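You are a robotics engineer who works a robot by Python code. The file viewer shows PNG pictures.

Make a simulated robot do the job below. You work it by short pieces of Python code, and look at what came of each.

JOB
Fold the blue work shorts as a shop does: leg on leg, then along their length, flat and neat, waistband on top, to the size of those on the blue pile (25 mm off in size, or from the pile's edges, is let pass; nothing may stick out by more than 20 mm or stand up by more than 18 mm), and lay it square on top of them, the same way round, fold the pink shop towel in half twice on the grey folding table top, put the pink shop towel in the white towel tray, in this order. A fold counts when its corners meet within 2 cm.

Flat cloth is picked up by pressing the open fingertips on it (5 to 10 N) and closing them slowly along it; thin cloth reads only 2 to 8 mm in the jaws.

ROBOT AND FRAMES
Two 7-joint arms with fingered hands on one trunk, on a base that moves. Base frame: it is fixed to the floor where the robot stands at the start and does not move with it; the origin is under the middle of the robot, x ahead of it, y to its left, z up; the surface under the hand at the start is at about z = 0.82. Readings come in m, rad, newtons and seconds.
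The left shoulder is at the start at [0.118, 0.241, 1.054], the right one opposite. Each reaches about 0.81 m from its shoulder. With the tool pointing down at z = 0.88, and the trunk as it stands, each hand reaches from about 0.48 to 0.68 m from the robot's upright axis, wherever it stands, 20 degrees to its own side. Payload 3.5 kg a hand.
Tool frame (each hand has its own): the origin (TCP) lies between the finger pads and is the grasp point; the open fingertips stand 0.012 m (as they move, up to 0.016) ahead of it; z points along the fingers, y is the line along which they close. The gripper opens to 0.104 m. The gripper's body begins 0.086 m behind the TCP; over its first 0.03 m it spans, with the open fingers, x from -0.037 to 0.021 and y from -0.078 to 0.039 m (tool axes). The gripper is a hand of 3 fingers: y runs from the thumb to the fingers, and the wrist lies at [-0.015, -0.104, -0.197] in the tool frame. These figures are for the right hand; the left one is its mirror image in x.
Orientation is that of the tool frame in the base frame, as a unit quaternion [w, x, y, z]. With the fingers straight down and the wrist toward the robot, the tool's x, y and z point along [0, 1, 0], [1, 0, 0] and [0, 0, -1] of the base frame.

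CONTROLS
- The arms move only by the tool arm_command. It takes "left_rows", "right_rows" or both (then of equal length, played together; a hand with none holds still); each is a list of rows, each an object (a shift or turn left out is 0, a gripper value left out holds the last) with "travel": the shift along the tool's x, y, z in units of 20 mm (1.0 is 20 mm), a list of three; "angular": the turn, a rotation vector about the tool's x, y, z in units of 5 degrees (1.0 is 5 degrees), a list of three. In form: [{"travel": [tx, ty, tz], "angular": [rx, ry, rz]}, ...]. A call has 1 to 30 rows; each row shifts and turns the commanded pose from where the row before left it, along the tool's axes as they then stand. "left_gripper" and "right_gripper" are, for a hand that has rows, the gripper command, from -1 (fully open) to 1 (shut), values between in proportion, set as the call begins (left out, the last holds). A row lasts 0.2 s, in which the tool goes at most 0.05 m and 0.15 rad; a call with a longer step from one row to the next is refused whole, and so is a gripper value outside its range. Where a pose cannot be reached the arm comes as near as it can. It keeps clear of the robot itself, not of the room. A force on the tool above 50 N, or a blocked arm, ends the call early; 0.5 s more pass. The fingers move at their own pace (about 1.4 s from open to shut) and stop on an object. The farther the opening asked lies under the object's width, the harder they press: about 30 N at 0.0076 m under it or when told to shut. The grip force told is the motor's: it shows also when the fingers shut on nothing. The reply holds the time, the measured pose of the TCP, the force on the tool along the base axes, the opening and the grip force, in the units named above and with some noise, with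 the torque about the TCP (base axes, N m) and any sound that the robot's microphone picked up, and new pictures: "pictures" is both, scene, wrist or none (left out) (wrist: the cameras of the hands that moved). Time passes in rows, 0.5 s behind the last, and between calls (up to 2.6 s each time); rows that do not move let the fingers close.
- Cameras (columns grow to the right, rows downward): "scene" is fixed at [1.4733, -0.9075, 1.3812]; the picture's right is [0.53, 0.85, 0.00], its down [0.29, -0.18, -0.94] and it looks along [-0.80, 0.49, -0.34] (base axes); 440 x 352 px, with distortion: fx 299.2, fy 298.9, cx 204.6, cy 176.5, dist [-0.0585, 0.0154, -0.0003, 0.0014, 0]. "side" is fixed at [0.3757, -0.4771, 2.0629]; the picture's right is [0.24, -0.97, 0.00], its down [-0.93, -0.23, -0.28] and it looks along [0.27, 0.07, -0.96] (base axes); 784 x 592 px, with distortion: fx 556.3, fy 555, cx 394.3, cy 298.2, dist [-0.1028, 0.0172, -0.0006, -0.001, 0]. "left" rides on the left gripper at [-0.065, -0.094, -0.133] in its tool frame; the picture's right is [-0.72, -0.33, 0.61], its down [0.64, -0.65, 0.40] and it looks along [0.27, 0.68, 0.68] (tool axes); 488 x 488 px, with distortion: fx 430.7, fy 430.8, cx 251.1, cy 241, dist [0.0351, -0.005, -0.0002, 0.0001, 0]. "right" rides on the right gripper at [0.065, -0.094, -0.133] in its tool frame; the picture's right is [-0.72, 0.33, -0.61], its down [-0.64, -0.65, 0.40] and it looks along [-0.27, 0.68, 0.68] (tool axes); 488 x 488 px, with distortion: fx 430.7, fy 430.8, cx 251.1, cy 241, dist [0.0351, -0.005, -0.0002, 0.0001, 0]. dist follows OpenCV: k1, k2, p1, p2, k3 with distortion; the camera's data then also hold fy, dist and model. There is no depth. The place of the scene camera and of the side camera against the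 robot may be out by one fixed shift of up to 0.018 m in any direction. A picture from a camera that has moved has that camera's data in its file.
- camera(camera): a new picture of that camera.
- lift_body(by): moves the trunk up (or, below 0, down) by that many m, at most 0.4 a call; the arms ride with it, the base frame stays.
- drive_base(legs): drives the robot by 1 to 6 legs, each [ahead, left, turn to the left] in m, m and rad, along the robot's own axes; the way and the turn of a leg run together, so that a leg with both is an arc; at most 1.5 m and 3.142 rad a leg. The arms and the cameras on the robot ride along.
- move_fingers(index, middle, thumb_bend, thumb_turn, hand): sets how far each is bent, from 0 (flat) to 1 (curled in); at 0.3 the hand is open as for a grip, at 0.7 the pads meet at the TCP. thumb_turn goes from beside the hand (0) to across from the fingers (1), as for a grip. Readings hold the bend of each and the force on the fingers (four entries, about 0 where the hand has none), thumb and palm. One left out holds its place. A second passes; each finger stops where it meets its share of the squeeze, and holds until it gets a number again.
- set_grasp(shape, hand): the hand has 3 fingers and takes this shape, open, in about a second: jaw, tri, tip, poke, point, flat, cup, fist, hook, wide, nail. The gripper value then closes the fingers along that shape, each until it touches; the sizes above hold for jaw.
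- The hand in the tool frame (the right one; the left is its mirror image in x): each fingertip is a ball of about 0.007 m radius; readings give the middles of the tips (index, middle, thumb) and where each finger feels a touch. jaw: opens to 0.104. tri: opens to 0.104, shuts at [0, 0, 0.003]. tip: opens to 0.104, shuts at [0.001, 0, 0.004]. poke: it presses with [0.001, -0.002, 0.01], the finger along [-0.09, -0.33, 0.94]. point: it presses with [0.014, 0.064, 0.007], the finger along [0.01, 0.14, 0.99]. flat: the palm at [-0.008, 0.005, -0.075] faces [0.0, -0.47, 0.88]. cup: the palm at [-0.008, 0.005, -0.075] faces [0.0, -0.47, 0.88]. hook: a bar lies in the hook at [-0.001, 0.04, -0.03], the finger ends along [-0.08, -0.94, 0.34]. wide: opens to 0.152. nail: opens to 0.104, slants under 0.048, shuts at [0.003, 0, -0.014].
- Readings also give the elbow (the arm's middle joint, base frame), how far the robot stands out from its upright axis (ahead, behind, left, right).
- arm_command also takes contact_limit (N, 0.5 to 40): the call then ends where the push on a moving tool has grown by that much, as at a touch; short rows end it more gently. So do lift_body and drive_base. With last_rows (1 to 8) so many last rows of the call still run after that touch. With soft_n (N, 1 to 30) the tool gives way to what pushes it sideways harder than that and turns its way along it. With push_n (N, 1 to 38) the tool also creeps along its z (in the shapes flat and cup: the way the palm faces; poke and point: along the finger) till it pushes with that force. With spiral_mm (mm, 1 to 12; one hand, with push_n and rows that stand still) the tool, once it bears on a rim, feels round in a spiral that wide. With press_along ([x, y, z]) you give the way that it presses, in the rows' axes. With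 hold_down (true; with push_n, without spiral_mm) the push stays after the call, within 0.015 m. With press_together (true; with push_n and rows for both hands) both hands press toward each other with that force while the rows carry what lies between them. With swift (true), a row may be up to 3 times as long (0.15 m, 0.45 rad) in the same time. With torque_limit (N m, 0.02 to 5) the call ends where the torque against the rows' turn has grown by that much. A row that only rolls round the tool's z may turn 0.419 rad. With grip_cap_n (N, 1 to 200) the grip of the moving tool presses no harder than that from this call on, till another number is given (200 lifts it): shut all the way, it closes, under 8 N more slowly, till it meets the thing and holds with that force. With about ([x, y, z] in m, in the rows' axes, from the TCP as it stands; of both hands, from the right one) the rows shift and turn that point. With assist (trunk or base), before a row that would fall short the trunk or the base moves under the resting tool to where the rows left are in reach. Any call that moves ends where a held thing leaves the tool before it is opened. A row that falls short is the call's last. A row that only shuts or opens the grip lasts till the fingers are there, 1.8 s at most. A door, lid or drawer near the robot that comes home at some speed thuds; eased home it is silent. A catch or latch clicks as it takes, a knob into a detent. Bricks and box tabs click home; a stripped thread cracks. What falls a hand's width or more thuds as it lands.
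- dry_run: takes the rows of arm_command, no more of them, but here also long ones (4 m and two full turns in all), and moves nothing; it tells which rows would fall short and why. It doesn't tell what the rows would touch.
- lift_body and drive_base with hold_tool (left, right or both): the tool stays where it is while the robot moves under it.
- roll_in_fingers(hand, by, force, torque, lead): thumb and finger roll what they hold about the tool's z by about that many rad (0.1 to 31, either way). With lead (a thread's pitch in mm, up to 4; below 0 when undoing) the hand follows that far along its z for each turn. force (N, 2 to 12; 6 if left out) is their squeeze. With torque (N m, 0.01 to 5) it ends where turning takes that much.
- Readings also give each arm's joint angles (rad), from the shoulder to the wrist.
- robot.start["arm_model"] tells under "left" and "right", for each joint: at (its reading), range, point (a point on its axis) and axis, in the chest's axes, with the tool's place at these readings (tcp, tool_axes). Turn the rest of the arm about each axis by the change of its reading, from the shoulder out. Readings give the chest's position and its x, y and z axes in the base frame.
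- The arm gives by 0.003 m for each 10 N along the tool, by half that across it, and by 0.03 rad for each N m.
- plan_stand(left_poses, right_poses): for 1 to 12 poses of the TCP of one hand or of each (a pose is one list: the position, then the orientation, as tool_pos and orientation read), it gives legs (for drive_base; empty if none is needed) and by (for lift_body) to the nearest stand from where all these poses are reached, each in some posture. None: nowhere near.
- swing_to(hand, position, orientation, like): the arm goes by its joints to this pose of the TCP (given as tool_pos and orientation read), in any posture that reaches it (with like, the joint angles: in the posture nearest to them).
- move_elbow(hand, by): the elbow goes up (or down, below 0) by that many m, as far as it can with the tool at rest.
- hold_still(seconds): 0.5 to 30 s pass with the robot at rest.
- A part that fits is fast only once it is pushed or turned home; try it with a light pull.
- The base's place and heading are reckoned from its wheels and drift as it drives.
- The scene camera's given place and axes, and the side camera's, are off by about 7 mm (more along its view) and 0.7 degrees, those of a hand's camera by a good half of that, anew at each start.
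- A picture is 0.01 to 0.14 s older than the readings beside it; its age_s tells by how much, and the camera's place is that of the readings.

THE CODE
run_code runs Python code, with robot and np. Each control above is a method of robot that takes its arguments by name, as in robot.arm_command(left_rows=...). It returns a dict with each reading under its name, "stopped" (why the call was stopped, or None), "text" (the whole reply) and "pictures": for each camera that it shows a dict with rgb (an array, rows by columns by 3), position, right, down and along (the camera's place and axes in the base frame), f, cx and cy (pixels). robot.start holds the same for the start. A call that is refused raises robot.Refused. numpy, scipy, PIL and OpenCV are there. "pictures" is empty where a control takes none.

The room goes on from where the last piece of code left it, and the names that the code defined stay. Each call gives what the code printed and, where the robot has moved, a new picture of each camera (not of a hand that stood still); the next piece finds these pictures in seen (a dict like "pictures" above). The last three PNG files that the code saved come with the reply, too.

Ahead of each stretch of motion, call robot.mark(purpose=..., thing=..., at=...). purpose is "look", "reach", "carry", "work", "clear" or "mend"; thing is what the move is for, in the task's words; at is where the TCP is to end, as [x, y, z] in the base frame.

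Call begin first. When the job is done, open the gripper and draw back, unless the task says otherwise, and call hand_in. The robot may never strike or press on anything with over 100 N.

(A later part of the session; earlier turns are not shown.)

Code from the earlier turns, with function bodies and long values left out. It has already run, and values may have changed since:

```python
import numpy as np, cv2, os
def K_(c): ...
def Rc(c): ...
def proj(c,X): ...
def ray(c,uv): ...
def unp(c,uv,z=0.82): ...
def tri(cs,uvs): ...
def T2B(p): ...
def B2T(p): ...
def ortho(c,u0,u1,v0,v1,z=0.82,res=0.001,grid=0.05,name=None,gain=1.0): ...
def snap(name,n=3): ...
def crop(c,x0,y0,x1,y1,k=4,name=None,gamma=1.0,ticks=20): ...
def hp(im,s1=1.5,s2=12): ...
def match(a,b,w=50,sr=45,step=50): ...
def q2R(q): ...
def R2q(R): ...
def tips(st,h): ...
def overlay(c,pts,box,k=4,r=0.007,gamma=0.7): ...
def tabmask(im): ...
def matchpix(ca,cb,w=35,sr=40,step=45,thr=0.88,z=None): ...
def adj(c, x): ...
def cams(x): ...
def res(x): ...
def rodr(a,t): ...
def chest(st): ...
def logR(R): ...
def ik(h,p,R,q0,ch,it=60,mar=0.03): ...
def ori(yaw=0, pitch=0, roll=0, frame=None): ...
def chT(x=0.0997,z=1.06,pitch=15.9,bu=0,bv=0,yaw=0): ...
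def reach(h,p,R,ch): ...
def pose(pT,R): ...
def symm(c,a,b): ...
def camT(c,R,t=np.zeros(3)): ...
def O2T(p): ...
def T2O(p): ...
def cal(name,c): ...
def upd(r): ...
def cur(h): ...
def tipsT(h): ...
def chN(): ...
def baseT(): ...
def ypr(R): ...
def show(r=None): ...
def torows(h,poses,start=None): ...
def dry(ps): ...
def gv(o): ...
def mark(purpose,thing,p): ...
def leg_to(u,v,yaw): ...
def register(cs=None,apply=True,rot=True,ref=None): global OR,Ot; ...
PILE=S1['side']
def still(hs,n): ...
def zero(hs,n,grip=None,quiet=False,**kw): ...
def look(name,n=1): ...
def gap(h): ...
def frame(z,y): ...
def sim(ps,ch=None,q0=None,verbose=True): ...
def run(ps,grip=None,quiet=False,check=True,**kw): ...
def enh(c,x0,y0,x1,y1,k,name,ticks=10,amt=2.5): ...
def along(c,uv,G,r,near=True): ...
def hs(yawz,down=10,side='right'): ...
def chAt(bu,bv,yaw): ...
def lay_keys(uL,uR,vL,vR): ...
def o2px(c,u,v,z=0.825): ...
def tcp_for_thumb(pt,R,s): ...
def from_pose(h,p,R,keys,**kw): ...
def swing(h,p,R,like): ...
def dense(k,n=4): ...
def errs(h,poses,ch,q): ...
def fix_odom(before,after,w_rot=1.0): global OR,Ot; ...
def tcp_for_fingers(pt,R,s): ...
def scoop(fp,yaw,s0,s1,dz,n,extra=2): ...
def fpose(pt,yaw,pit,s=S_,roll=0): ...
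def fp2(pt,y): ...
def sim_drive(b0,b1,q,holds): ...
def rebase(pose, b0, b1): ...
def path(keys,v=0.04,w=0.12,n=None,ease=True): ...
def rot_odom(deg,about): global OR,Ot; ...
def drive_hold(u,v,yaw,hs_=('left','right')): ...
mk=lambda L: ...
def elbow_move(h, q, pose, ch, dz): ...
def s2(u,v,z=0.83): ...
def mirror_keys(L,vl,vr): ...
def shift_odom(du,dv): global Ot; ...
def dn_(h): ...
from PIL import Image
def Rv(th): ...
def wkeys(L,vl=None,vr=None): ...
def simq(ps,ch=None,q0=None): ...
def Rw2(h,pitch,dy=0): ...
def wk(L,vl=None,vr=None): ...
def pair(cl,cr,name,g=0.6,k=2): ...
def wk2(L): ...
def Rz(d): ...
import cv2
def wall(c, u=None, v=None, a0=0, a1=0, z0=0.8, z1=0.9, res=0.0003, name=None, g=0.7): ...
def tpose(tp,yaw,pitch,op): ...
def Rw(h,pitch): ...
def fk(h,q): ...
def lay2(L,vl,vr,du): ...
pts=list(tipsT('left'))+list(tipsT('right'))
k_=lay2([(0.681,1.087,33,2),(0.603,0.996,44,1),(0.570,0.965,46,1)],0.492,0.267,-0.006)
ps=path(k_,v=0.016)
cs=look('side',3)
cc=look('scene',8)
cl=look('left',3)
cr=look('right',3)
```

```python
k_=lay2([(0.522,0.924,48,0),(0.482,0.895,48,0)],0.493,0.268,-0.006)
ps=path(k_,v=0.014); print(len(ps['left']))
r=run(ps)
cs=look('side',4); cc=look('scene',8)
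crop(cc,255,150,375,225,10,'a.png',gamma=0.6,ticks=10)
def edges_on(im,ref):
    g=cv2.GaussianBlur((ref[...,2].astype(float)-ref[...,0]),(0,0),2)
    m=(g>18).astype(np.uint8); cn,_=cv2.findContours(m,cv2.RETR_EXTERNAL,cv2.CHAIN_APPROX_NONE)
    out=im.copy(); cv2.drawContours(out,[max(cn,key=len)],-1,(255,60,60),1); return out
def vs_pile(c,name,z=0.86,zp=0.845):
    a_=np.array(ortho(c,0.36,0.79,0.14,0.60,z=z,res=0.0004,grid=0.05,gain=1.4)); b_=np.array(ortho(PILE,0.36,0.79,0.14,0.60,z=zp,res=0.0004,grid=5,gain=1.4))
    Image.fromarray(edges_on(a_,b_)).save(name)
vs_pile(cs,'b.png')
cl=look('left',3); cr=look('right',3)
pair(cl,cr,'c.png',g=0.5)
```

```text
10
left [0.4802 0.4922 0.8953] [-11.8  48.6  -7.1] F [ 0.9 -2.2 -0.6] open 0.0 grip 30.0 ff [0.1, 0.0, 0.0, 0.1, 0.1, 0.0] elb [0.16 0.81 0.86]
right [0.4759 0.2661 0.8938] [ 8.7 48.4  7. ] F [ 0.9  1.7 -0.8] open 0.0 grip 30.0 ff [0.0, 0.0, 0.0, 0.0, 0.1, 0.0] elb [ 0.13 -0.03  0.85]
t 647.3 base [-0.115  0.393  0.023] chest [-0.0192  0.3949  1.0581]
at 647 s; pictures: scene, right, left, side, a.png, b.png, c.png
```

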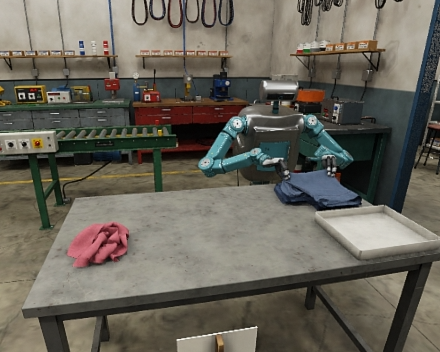

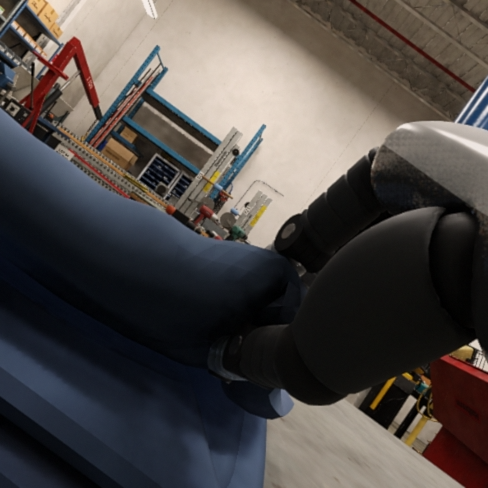

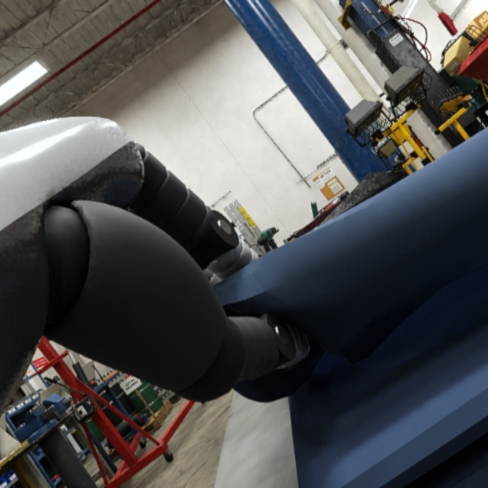

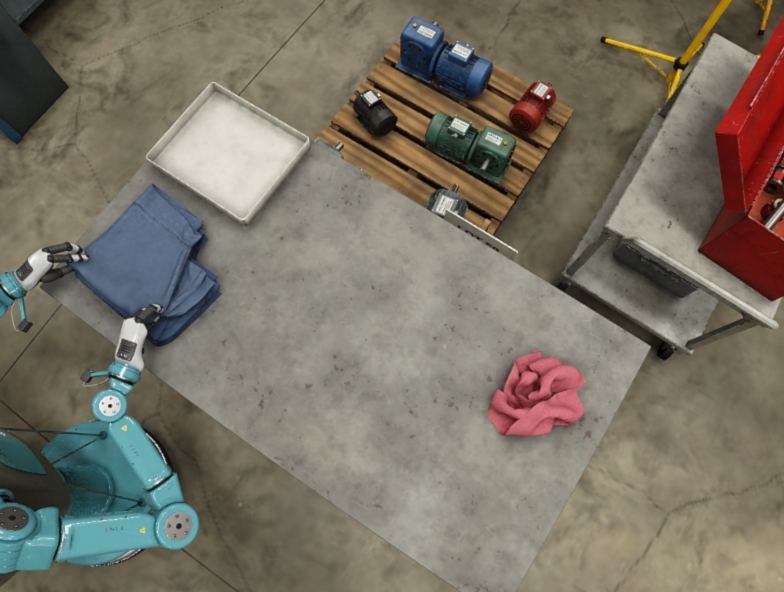

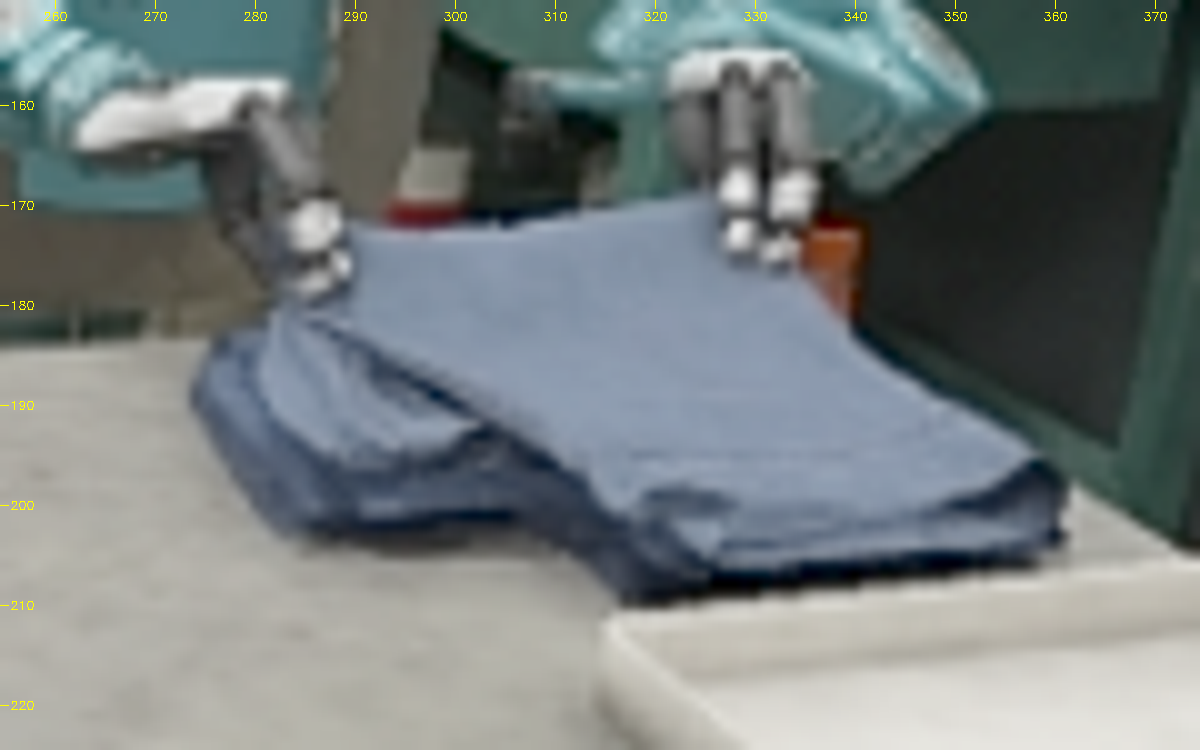

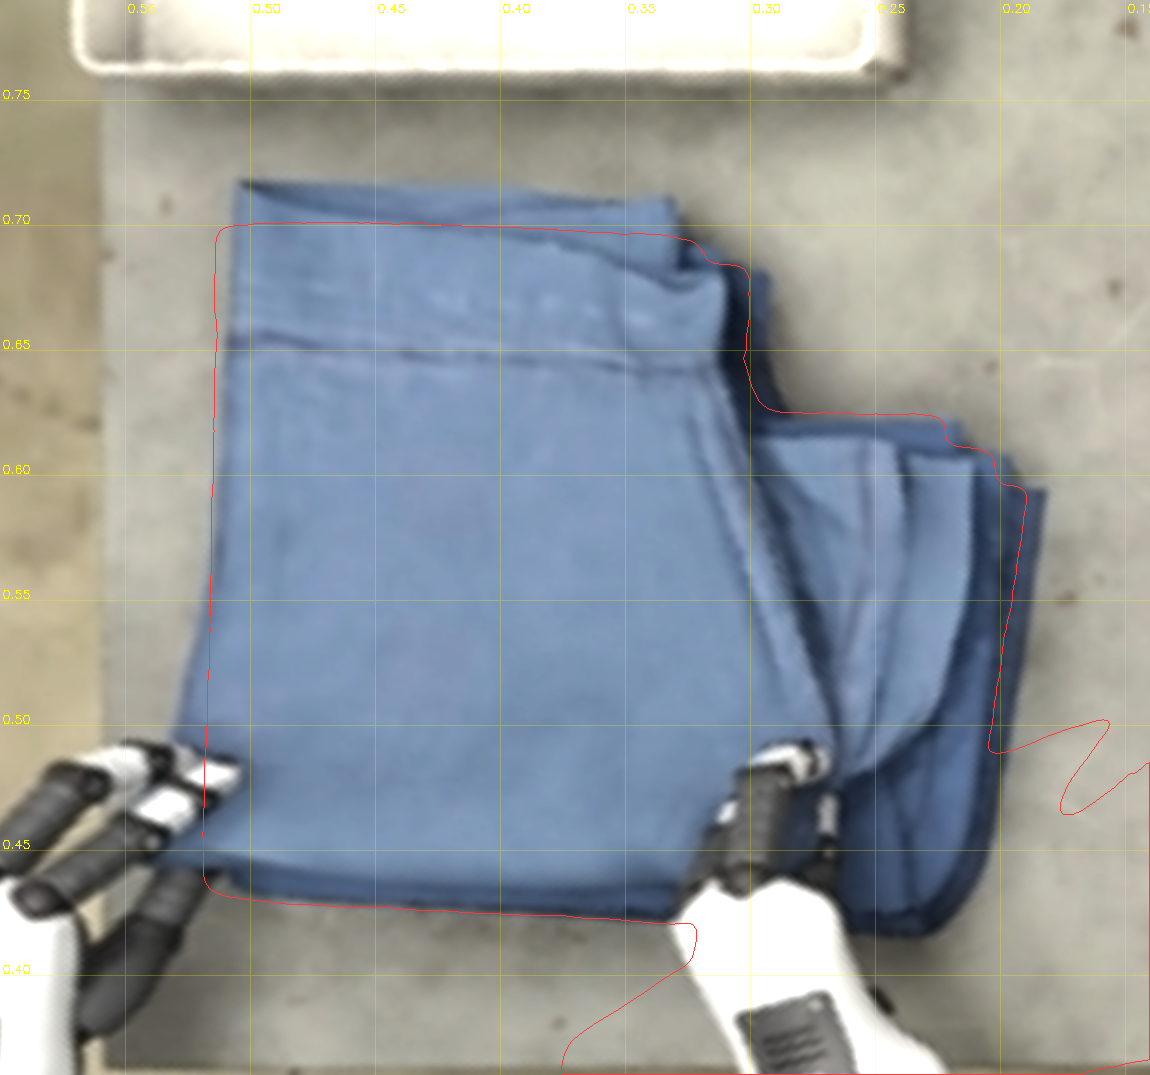

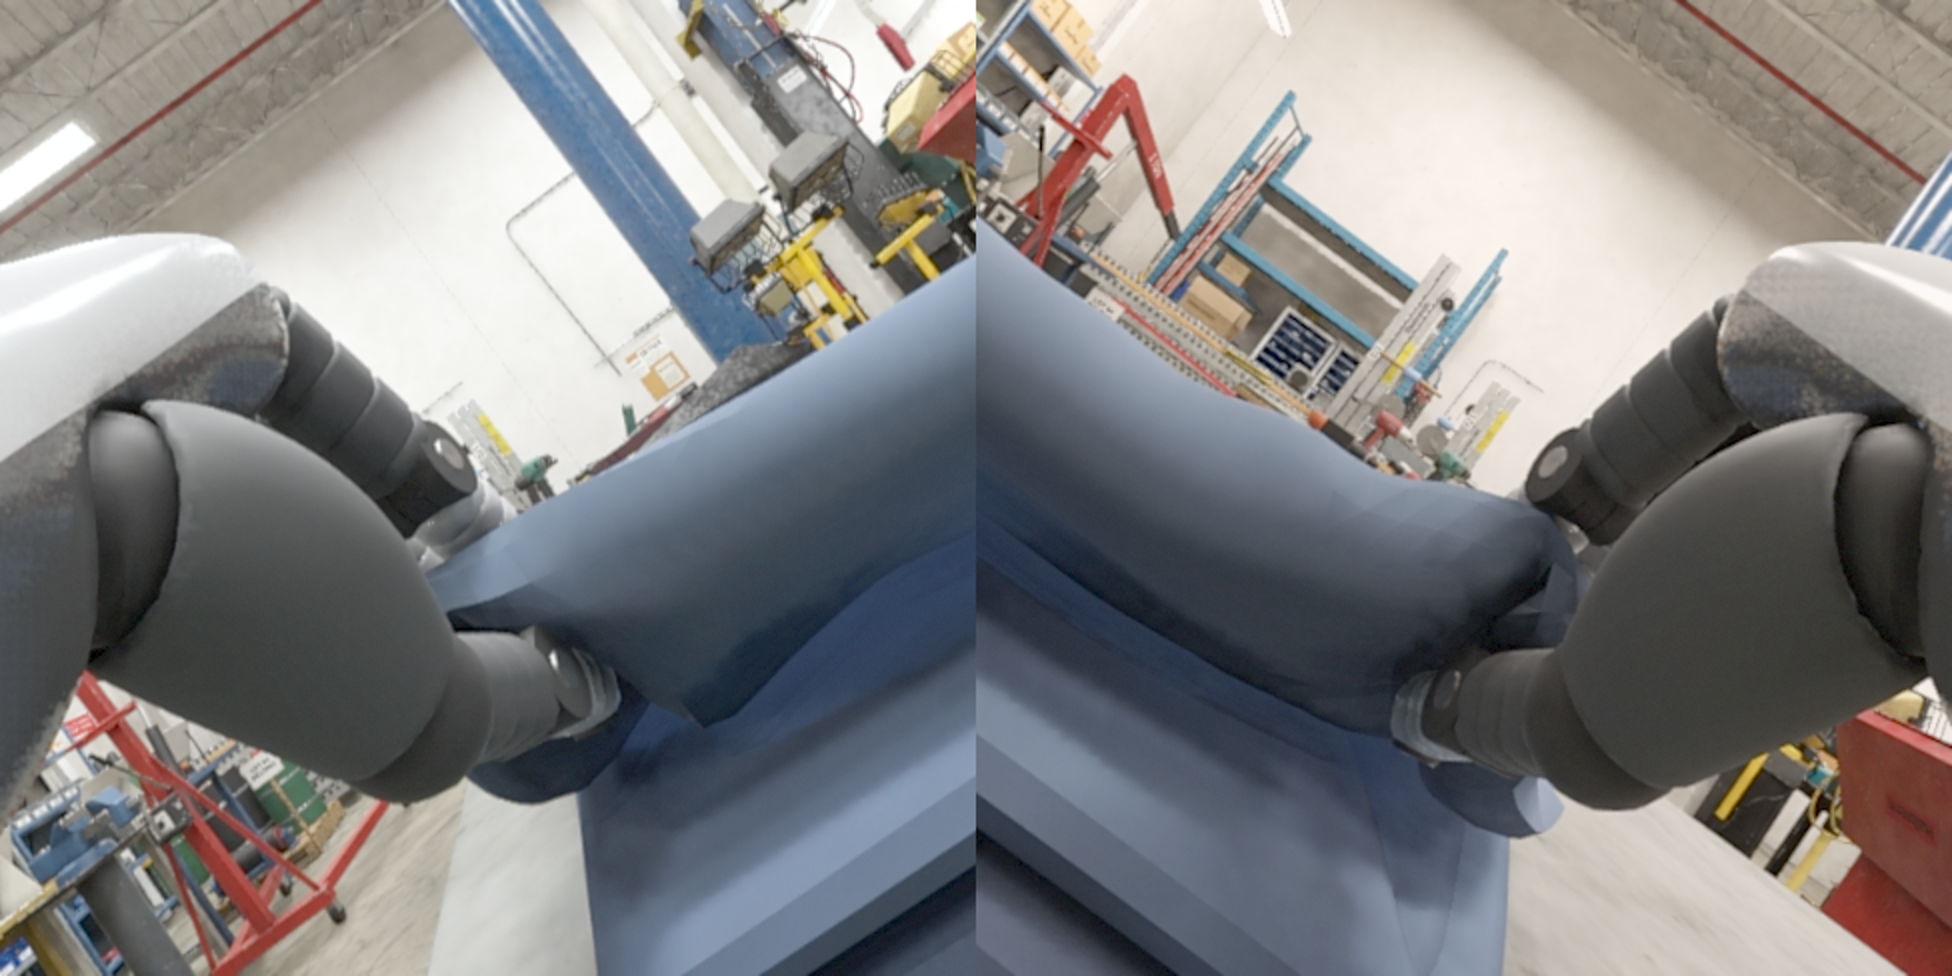

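```python
print(cl['position'],cr['position'])
i1=wall(cl,u=0.435,a0=0.56,a1=0.40,z0=0.80,z1=0.93,res=0.00025,g=0.45); i2=wall(cr,u=0.428,a0=0.36,a1=0.20,z0=0.80,z1=0.93,res=0.00025,g=0.45)
i3=wall(cl,u=0.50,a0=0.56,a1=0.40,z0=0.80,z1=0.93,res=0.00025,g=0.45); i4=wall(cr,u=0.50,a0=0.36,a1=0.20,z0=0.80,z1=0.93,res=0.00025,g=0.45)
w_=min(i1.shape[1],i2.shape[1]); 
Image.fromarray(np.vstack([np.hstack([i1[:,:w_],i2[:,:w_]]),np.hstack([i3[:,:w_],i4[:,:w_]])])).save('a.png')
```

```text
[0.3112 0.4835 0.9129] [0.3062 0.2877 0.9099]
at 647 s; pictures: a.png
```

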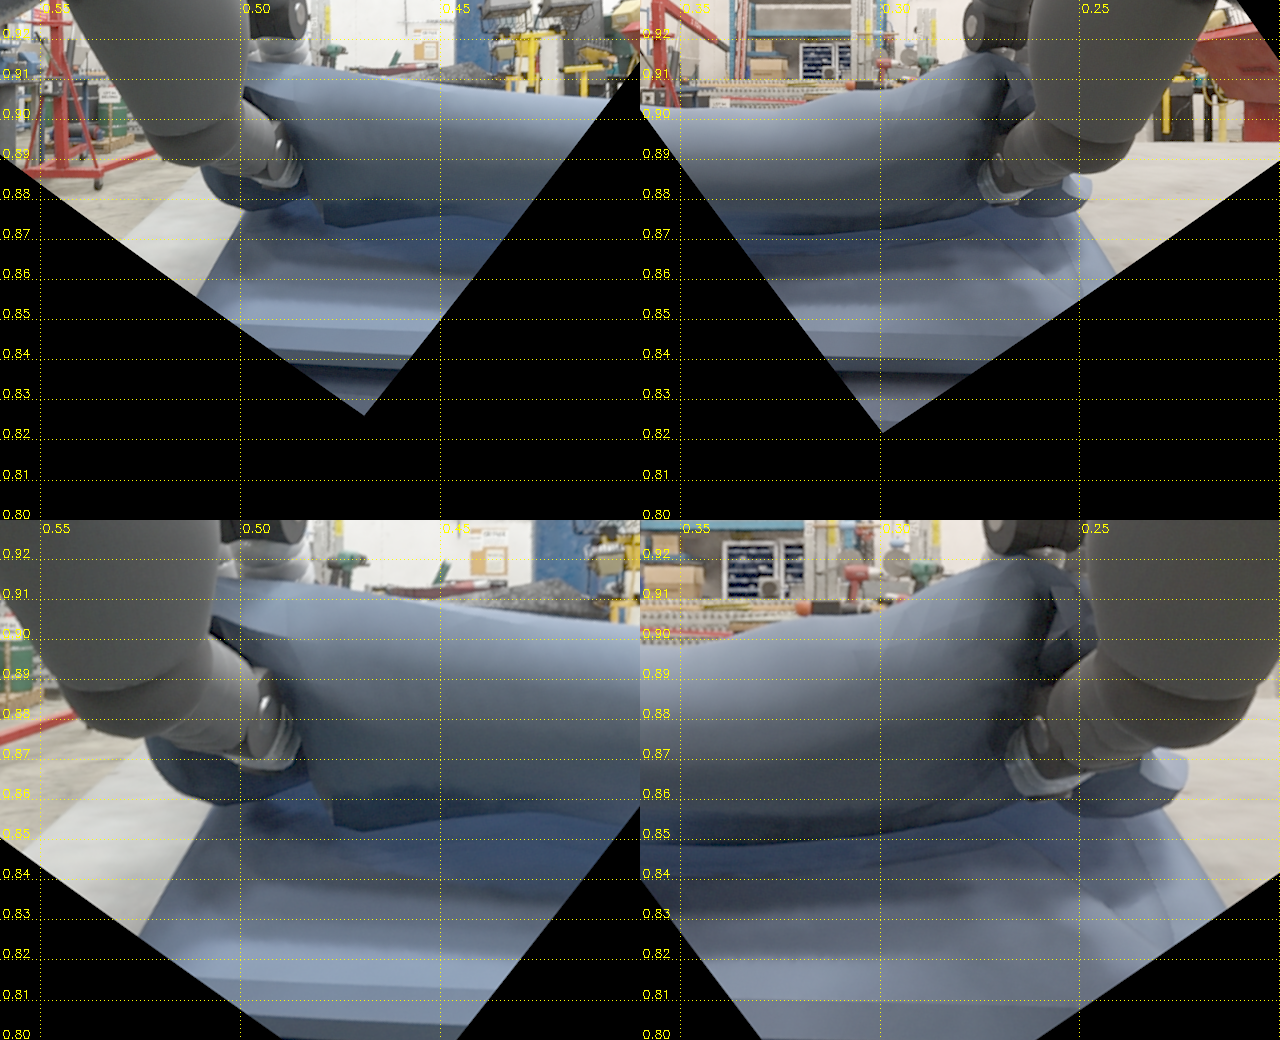

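```python
k_=lay2([(0.466,0.880,52,0)],0.489,0.264,-0.004)
ps=path(k_,v=0.008); print(len(ps['left']))
r=run(ps)
cs=look('side',4)
vs_pile(cs,'b.png',z=0.865,zp=0.85)
cl=look('left',3); cr=look('right',3)
i1=wall(cl,u=0.45,a0=0.56,a1=0.40,z0=0.82,z1=0.92,res=0.00025,g=0.45); i2=wall(cr,u=0.445,a0=0.36,a1=0.20,z0=0.82,z1=0.92,res=0.00025,g=0.45)
Image.fromarray(np.hstack([i1,i2])).save('a.png')
```

```text
4
left [0.4682 0.4905 0.8794] [-12.   52.7  -6.3] F [ 0.5 -2.5  0.2] open 0.0 grip 30.2 ff [0.1, 0.0, 0.0, 0.1, 0.0, 0.0] elb [0.13 0.81 0.84]
right [0.4634 0.2635 0.8802] [ 9.2 52.6  6.1] F [1.2 2.2 0.8] open 0.0 grip 30.2 ff [0.0, 0.0, 0.0, 0.0, 0.0, 0.0] elb [ 0.1  -0.03  0.84]
t 648.4 base [-0.115  0.393  0.023] chest [-0.0196  0.395   1.0587]
at 648 s; pictures: scene, right, left, side, b.png, a.png
```

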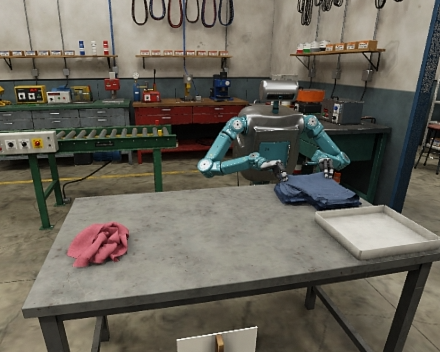

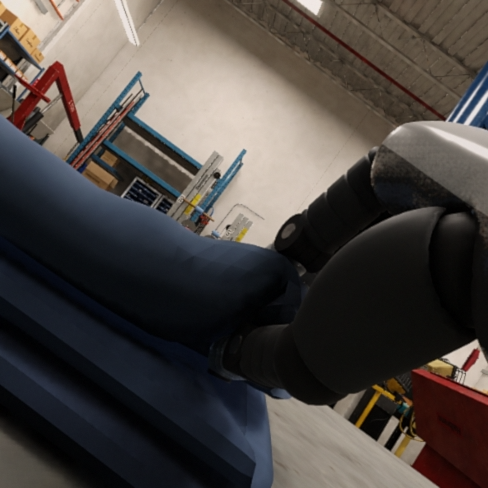

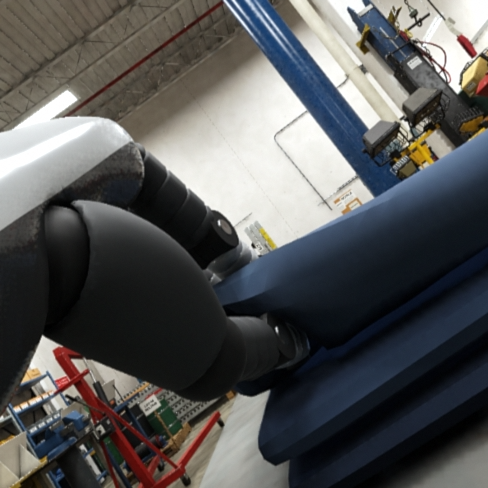

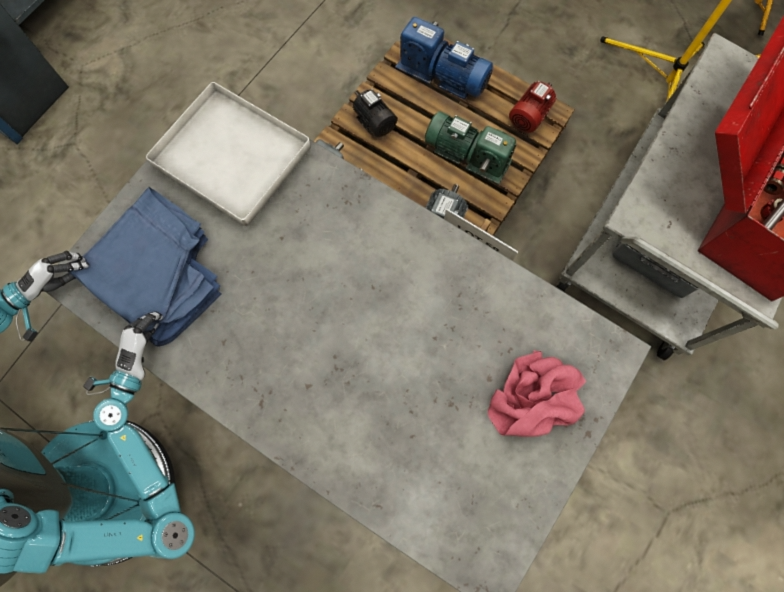

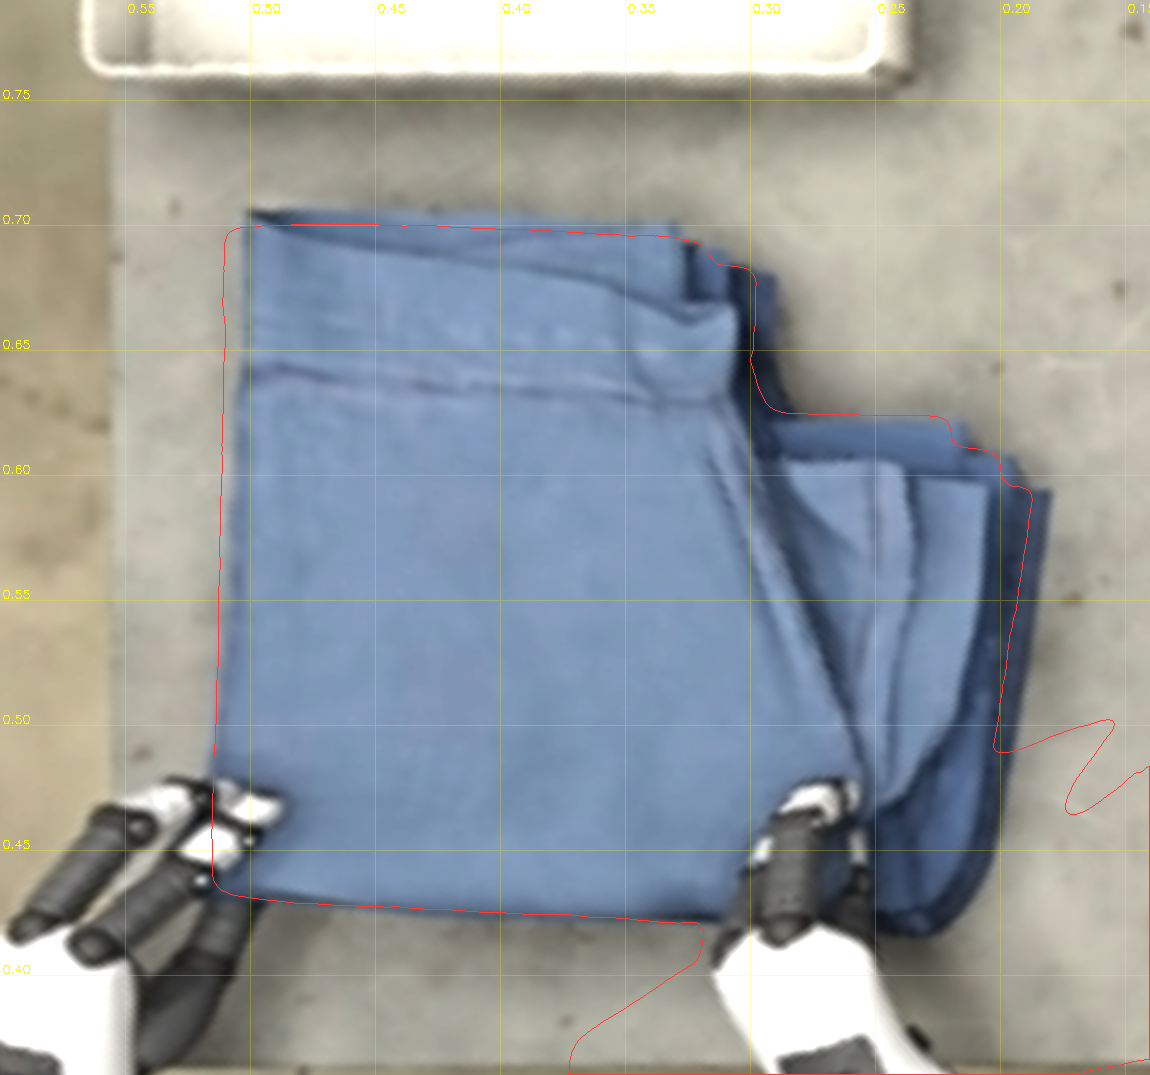

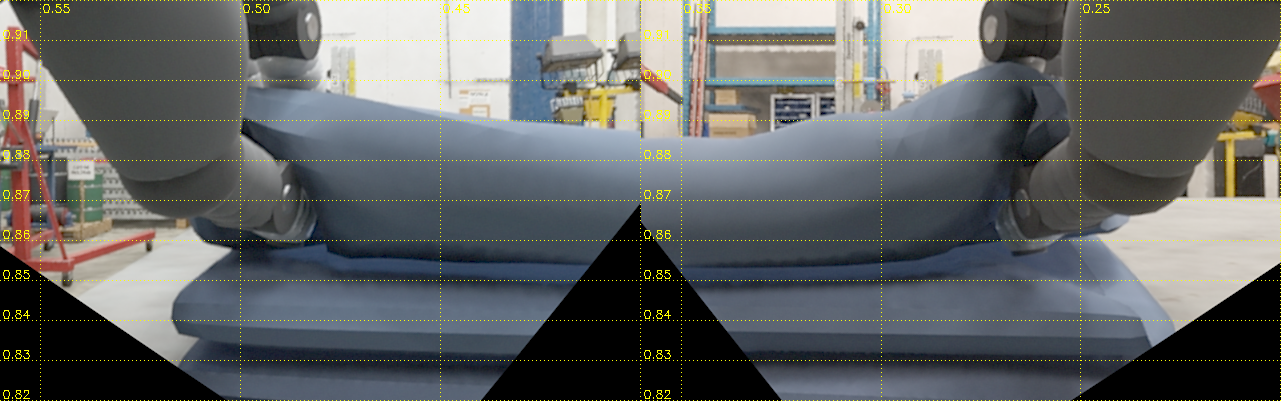

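```python
pl,Rl=cur('left'); pr,Rr=cur('right')
Ls=[(0,0,0),(0,0,0.003),(0,0.001,0.008),(0,0.001,0.013),(-0.001,0.002,0.018),(-0.003,0.003,0.022),(-0.008,0.004,0.025),(-0.018,0.006,0.025),(-0.030,0.008,0.025),(-0.042,0.009,0.027),(-0.048,0.009,0.029)]
Rs=[(0,0,0),(0,0,0.003),(0.003,-0.003,0.008),(0.006,-0.009,0.013),(0.009,-0.016,0.018),(0.010,-0.024,0.022),(0.006,-0.032,0.024),(-0.005,-0.038,0.024),(-0.020,-0.041,0.025),(-0.036,-0.042,0.027),(-0.044,-0.042,0.029)]
ps={'left':[(pl+np.array(d_),Rl) for d_ in Ls],'right':[(pr+np.array(d_),Rr) for d_ in Rs]}
print(simq(ps)[1])
mark('clear','folded blue work shorts on the pile',ps['left'][-1][0])
r=run(ps,grip={'left':gv(0.08),'right':gv(0.08)})
cs=look('side',4); cc=look('scene',8)
vs_pile(cs,'b.png',z=0.868,zp=0.85)
crop(cc,255,155,375,220,10,'a.png',gamma=0.6,ticks=10)
cl=look('left',3); cr=look('right',3)
i1=wall(cl,u=0.45,a0=0.56,a1=0.36,z0=0.82,z1=0.93,res=0.0003,g=0.45); i2=wall(cr,u=0.445,a0=0.38,a1=0.18,z0=0.82,z1=0.93,res=0.0003,g=0.45)
Image.fromarray(np.hstack([i1,i2])).save('c.png')
```

```text
sim left err 0.0002 lowest joint over table 9 q [ 0.72  0.75 -0.86  2.47 -0.4  -1.04  1.16] elbow [0.12 0.83 0.85]
sim right err 0.0002 lowest joint over table 9 q [ 0.55  0.96 -0.64  2.5  -0.35 -0.91  1.26] elbow [ 0.07 -0.08  0.88]

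left [0.4192 0.4984 0.9093] [-12.   52.7  -6.3] F [-0.1  0.3  0.1] open 0.0783 grip 0.0 ff [0.1, 0.0, 0.0, 0.0, 0.0, 0.1] elb [0.12 0.83 0.85]
right [0.418  0.2217 0.909 ] [ 9.4 52.8  6. ] F [-0.  -0.5  0.4] open 0.0797 grip 0.1 ff [0.0, 0.0, 0.0, 0.0, 0.1, 0.0] elb [ 0.07 -0.09  0.88]
t 652.7 base [-0.115  0.393  0.023] chest [-0.0194  0.395   1.0582]
at 653 s; pictures: scene, right, left, side, b.png, a.png, c.png
```

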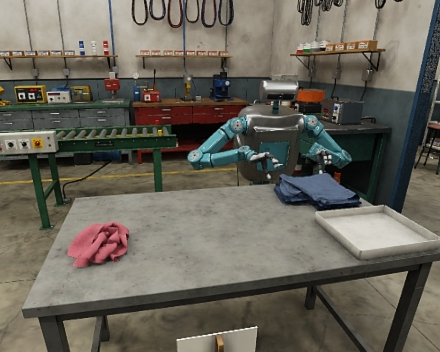

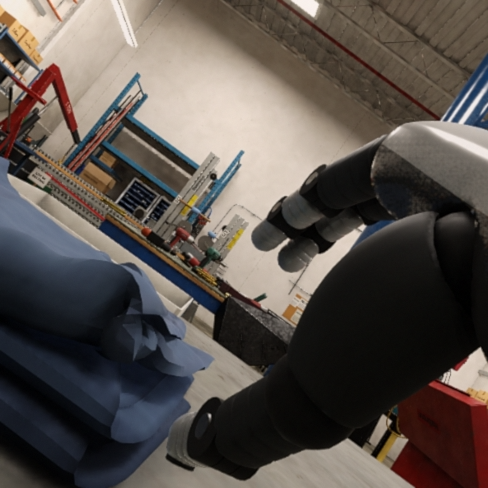

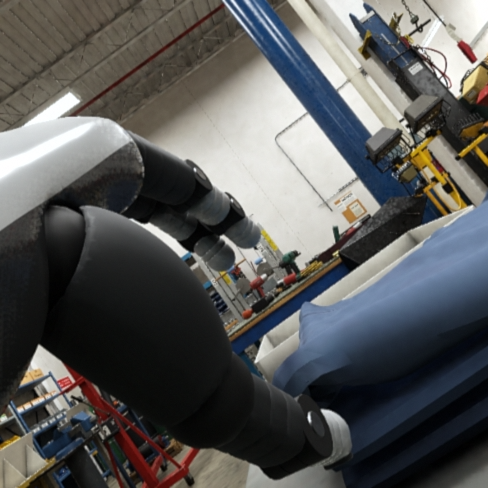

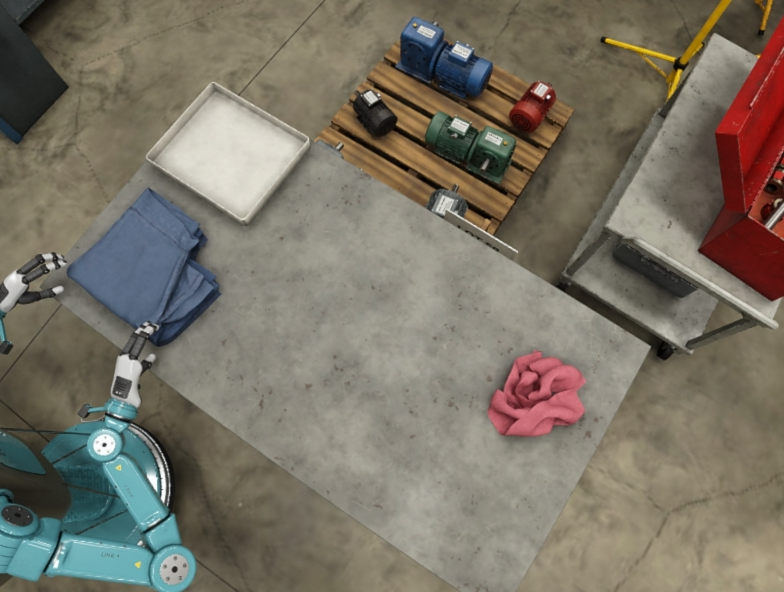

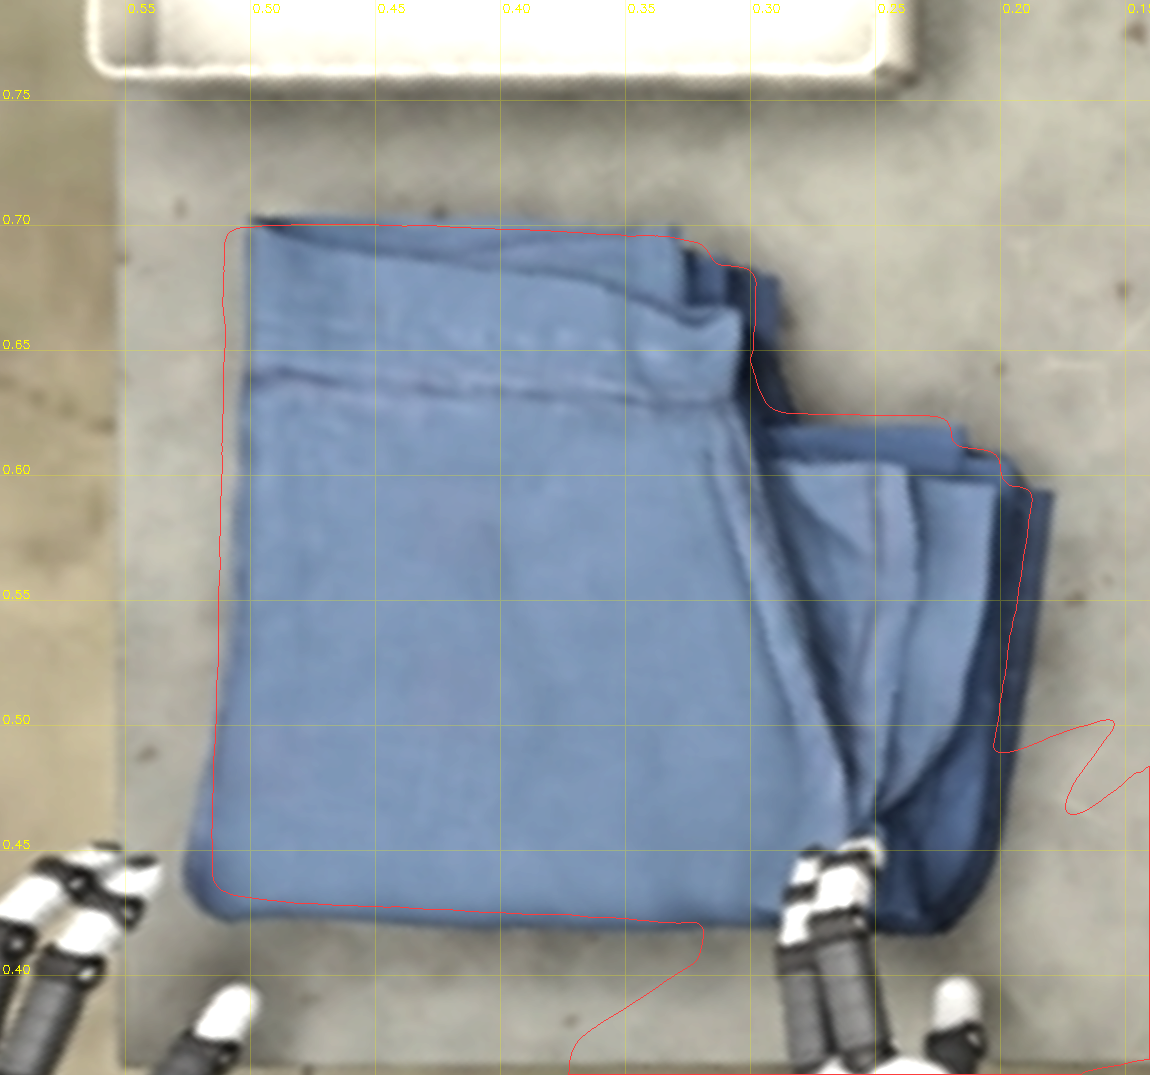

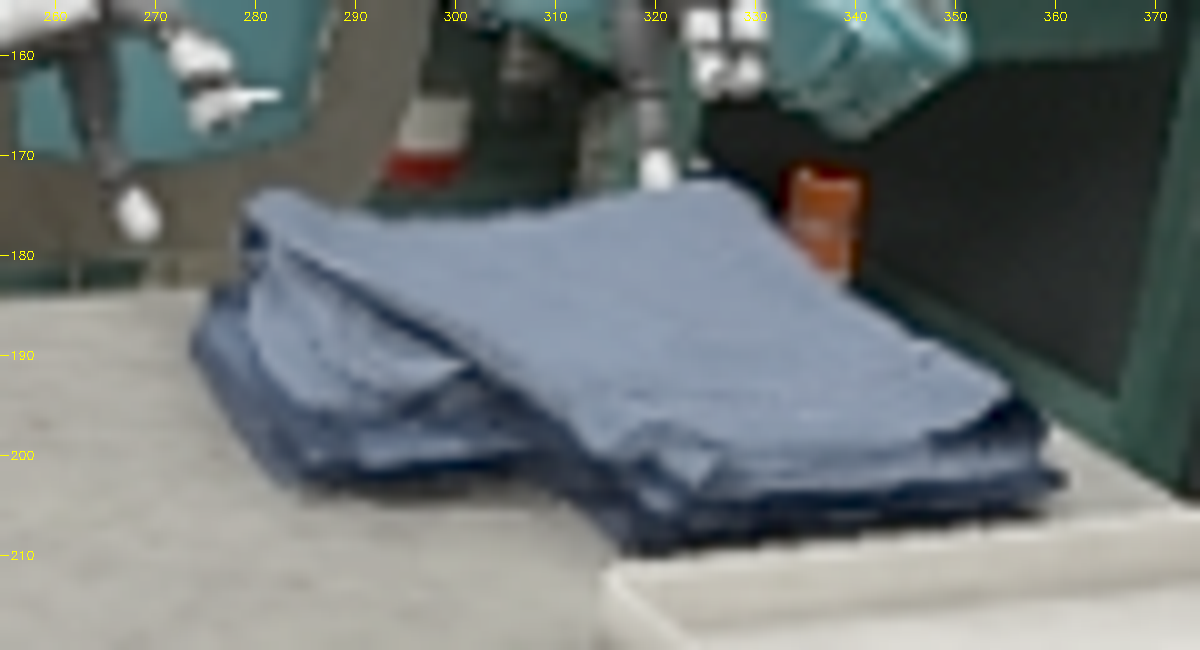

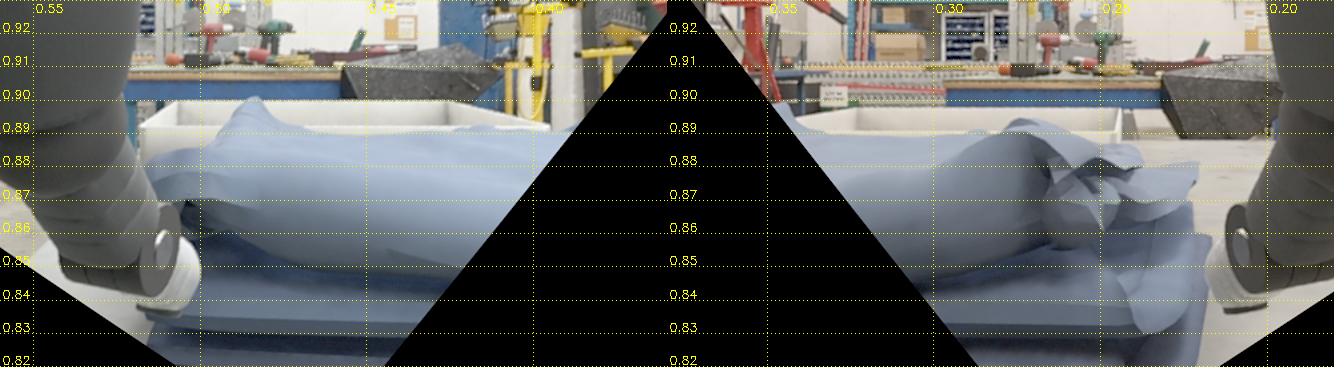

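```python
keys={'left':[(np.array([0.445,0.49,0.945]),ori(-18,32,-3)),fpose(np.array([0.575,0.425,0.915]),-30,0)],
      'right':[(np.array([0.445,0.235,0.945]),ori(22,30,3)),fpose(np.array([0.560,0.325,0.915]),42,-11)]}
ps=path(keys,v=0.03,w=0.12); print(len(ps['left']))
print(simq(ps)[1])
for h in ps: print(h,[tuple((p+R@np.array([0,-0.06,0.002]))[[0,2]].round(3).tolist()) for p,R in ps[h]])
mark('reach','folded blue work shorts: smooth the side seams',ps['right'][-1][0])
r=run(ps,grip={'left':-1,'right':-1})
cs=look('side',3); cc=look('scene',6)
cl=look('left',3); cr=look('right',3)
pair(cl,cr,'c.png',g=0.7)
crop(cc,255,155,375,220,10,'a.png',gamma=0.6,ticks=10)
```

```text
12
sim left err 0.0 lowest joint over table 0.983 q [ 1.56  0.34 -0.92  1.52  0.95 -1.5   0.42] elbow [0.29 0.71 0.99]
sim right err 0.0025 lowest joint over table 1.033 q [ 1.74  0.4  -1.06  1.31  1.29 -1.54  0.1 ] elbow [0.29 0.06 1.04]

left [(0.386, 0.869), (0.387, 0.885), (0.391, 0.899), (0.395, 0.909), (0.401, 0.914), (0.408, 0.918), (0.417, 0.922), (0.427, 0.924), (0.438, 0.925), (0.45, 0.924), (0.464, 0.92), (0.472, 0.917)]
right [(0.384, 0.869), (0.387, 0.885), (0.39, 0.9), (0.395, 0.911), (0.401, 0.916), (0.409, 0.921), (0.418, 0.926), (0.428, 0.931), (0.439, 0.935), (0.452, 0.938), (0.466, 0.94), (0.473, 0.94)]
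left [0.5219 0.4542 0.9168] [-29.9  -0.1  -0.2] F [ 0.5 -0.5 -0.7] open 0.0989 grip 0.1 ff [0.0, 0.0, 0.0, 0.0, 0.0, 0.0] elb [0.28 0.71 0.98]
right [0.516  0.2853 0.9284] [ 41.8 -11.3   0.1] F [-0.2  0.2  0.8] open 0.1019 grip 0.0 ff [0.1, 0.0, 0.0, 0.0, 0.0, 0.0] elb [0.29 0.06 1.03]
t 655.8 base [-0.115  0.393  0.023] chest [-0.0196  0.395   1.0585]
at 656 s; pictures: scene, right, left, side, c.png, a.png
```

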